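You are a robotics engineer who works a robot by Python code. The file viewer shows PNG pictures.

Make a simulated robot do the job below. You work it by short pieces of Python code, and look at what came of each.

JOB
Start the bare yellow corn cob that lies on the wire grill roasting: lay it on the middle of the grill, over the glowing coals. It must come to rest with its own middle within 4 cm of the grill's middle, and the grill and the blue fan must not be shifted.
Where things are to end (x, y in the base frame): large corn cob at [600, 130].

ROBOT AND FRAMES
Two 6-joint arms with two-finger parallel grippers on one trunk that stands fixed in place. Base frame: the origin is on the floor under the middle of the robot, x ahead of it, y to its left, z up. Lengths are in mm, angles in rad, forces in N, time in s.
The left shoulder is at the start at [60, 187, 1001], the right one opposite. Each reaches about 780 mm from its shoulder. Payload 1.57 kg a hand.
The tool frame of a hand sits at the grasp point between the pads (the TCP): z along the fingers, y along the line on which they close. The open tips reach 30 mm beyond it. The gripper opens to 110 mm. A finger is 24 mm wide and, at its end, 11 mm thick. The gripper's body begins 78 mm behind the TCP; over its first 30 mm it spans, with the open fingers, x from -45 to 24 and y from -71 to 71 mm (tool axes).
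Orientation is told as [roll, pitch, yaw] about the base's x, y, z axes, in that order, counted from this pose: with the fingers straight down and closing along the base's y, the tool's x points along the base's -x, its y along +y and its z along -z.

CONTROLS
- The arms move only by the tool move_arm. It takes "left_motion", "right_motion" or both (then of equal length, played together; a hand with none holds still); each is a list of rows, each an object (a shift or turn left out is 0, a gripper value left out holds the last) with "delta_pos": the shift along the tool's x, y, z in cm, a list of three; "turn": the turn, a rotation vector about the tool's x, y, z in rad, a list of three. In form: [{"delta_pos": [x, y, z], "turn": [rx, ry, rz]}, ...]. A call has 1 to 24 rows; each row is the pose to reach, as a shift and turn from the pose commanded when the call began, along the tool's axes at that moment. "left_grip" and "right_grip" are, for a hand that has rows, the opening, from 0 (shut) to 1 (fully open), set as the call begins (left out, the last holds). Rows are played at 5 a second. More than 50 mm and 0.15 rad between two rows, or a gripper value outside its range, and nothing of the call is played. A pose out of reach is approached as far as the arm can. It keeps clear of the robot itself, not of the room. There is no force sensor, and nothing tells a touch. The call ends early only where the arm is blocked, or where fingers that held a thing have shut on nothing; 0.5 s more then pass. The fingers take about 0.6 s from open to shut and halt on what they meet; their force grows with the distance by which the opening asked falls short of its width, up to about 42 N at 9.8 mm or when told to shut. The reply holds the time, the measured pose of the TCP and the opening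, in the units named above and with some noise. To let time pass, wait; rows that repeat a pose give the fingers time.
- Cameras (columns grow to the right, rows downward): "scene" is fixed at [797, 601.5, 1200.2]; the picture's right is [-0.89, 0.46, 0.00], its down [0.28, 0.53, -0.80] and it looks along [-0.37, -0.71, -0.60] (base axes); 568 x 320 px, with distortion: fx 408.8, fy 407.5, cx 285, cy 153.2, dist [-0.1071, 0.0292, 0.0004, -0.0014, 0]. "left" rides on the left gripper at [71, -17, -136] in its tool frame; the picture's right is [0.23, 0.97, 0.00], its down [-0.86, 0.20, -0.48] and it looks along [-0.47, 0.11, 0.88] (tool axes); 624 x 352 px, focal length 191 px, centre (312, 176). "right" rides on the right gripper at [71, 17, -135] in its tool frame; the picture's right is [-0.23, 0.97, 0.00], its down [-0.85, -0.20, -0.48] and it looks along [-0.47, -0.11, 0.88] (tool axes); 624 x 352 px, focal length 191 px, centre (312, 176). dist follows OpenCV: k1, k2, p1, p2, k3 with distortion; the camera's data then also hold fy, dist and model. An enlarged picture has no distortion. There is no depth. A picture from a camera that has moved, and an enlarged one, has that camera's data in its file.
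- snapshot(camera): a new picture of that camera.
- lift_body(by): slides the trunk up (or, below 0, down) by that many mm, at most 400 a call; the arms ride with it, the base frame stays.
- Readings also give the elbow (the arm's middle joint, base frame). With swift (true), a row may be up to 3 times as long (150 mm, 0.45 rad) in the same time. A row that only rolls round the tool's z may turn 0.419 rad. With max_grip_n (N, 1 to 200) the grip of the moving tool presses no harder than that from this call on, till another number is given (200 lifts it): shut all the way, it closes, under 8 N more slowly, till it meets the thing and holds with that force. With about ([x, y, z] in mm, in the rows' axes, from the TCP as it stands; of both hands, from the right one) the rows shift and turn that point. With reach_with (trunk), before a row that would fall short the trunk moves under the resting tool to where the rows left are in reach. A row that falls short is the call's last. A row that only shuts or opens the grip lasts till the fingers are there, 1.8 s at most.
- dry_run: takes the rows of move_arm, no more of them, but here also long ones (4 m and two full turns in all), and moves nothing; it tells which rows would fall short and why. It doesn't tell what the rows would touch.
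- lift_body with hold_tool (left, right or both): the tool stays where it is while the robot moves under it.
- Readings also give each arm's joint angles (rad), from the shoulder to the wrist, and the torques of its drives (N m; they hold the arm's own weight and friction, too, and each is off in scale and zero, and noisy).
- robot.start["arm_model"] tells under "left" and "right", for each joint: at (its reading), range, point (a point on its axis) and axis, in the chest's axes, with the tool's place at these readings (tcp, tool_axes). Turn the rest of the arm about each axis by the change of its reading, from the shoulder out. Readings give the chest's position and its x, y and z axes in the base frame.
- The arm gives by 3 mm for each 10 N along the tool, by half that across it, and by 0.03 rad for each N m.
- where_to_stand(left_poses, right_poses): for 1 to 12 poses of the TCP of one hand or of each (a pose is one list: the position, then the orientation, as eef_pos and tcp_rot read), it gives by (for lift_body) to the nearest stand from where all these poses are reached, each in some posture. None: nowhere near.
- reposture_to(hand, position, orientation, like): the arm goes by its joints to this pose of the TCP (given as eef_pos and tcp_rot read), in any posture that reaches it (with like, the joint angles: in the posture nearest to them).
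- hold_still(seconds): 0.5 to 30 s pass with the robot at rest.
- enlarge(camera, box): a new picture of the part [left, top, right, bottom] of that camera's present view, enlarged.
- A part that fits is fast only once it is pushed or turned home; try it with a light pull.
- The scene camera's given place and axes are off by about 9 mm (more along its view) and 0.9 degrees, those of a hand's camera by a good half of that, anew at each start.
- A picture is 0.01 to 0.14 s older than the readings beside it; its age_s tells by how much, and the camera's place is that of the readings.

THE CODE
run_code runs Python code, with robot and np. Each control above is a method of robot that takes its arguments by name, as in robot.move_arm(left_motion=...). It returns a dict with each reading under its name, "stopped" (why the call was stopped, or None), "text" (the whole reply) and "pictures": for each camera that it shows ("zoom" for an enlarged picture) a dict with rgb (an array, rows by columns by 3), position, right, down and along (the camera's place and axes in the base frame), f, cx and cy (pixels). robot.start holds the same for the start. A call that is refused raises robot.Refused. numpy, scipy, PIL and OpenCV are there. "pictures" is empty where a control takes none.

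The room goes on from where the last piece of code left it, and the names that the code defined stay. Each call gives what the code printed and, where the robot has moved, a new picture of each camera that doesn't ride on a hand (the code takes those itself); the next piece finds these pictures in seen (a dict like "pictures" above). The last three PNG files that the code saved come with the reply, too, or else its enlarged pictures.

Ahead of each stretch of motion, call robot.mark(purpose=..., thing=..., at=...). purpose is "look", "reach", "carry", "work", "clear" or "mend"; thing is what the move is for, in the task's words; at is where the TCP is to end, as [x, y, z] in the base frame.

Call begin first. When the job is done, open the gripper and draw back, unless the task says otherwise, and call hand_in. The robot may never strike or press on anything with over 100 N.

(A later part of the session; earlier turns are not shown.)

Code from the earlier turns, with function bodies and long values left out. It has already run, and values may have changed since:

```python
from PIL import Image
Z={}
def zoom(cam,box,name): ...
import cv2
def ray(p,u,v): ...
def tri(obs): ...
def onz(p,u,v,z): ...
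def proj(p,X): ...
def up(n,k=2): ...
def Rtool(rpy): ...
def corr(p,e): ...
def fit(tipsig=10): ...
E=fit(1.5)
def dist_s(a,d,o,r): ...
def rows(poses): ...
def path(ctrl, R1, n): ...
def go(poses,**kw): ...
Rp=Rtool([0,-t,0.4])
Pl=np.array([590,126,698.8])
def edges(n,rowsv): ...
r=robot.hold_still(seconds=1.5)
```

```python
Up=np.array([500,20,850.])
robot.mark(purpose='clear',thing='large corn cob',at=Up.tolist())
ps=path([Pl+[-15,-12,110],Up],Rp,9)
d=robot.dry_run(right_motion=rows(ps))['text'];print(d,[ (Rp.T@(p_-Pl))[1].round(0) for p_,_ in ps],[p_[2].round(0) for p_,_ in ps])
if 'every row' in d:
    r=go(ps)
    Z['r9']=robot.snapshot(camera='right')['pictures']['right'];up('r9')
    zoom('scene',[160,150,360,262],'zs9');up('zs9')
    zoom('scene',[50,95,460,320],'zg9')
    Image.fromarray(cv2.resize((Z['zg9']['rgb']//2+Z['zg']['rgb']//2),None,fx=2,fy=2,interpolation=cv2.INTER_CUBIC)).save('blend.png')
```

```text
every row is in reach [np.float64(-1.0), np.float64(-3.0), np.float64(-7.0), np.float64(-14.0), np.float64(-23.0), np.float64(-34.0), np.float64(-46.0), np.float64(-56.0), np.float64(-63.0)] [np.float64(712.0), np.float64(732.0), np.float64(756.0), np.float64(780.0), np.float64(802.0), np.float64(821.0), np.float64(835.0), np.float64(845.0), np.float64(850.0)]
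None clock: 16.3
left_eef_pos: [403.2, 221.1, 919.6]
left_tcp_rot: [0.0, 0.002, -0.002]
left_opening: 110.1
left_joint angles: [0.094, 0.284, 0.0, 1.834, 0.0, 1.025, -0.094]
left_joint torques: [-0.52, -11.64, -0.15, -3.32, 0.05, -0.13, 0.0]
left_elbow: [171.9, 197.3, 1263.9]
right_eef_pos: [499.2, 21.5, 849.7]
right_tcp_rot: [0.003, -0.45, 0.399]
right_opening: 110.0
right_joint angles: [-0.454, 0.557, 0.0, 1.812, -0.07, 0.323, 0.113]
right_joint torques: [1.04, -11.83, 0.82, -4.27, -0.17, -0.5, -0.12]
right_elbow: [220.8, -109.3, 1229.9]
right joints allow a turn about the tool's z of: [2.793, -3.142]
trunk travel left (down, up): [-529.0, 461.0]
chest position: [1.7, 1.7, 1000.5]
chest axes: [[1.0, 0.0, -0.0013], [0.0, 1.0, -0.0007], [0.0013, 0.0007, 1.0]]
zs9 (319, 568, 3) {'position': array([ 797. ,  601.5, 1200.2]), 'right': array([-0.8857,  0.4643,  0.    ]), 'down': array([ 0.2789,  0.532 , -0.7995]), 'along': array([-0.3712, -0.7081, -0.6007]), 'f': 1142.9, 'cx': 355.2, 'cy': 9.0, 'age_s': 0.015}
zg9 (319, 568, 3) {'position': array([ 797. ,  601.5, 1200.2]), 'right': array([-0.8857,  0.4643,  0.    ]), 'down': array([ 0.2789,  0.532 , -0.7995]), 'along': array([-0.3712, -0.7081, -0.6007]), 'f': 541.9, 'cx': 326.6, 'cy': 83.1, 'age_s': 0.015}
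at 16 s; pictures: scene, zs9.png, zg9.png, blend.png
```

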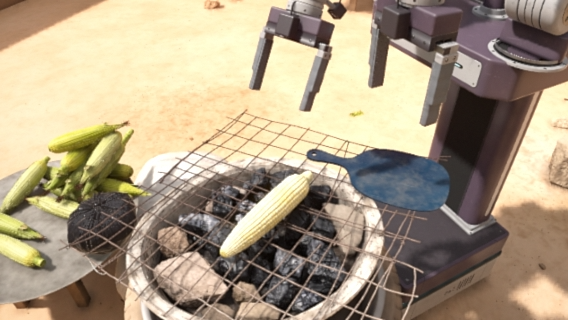

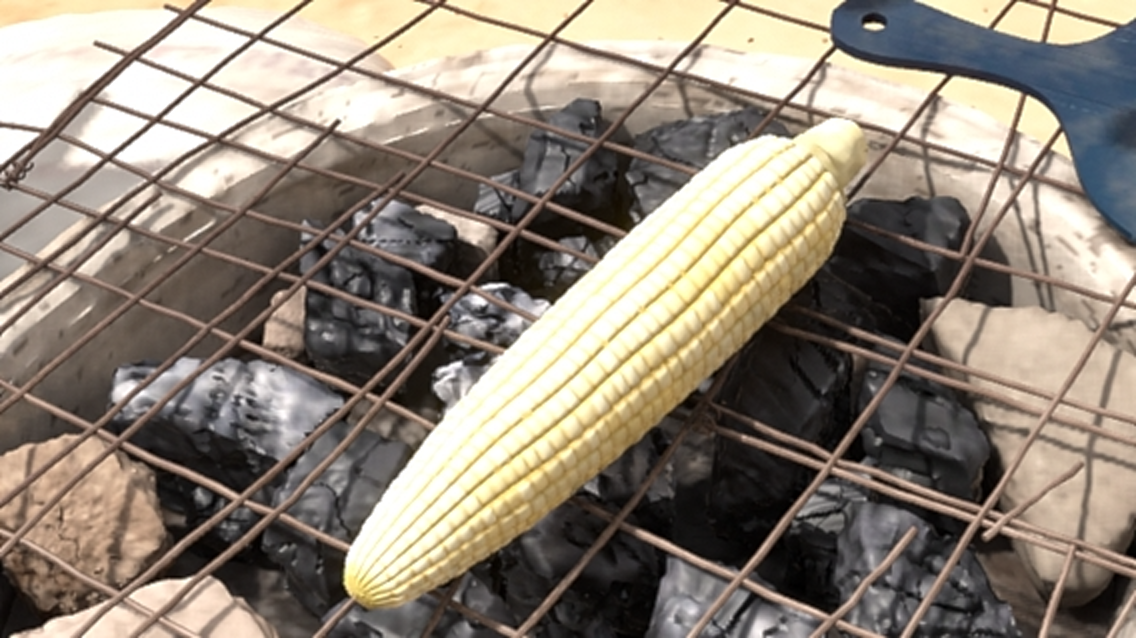

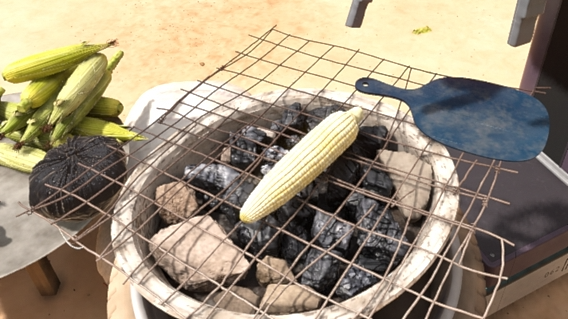

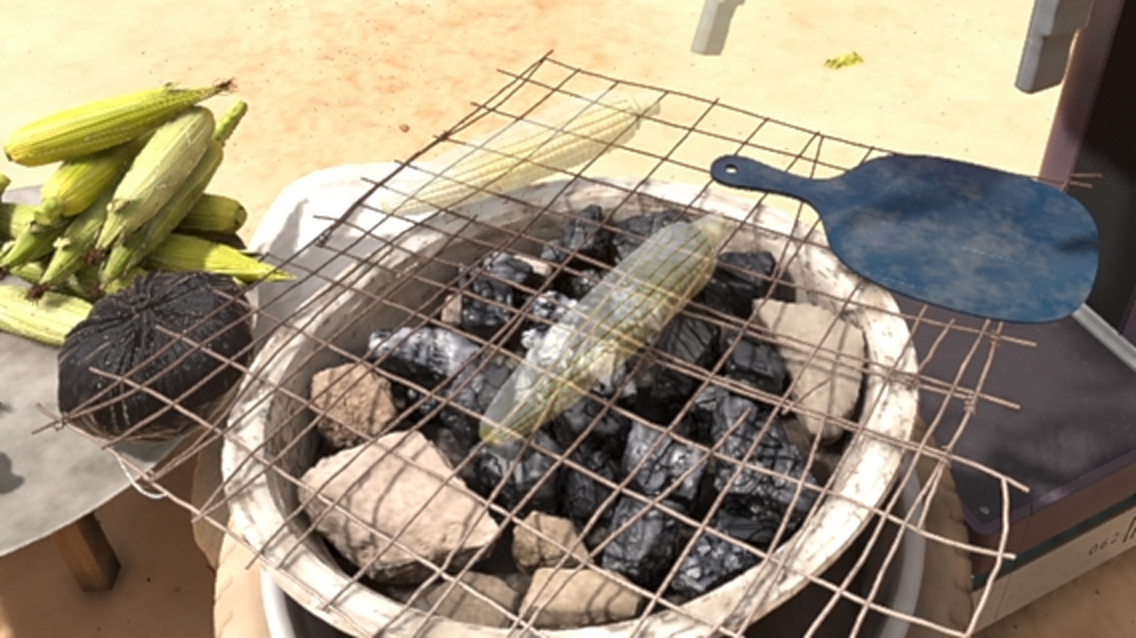

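```python
c=corr(Z['zs9'],E[0]);a,b=onz(c,177,294,682),onz(c,423,70,688);m=(a+b)/2
print(a,b,np.linalg.norm(a-b),m,np.linalg.norm(m[:2]-[600,130]))
im=up('r9');c=corr(Z['r9'],E[2])
for X in (a,b,m): cv2.circle(im,tuple(int(q*2) for q in proj(c,X)),3,(255,0,0),-1)
Image.fromarray(im).save('r9.png')
```

```text
[698.9 199.2 682. ] [483.6 100.6 688. ] 236.87982185065908 [591.25 149.9  685.  ] 21.738732713753098
at 16 s; pictures: r9.png
```

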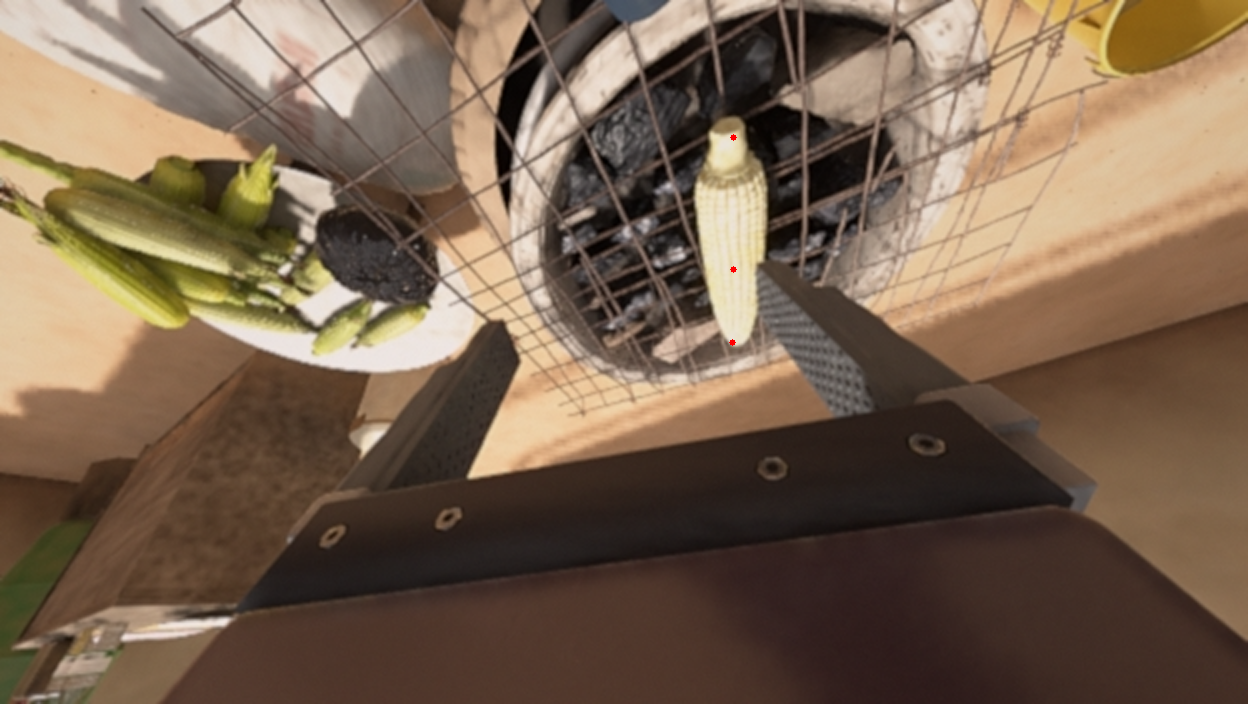

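Request:
hand_in()

```text
Handed in.
```

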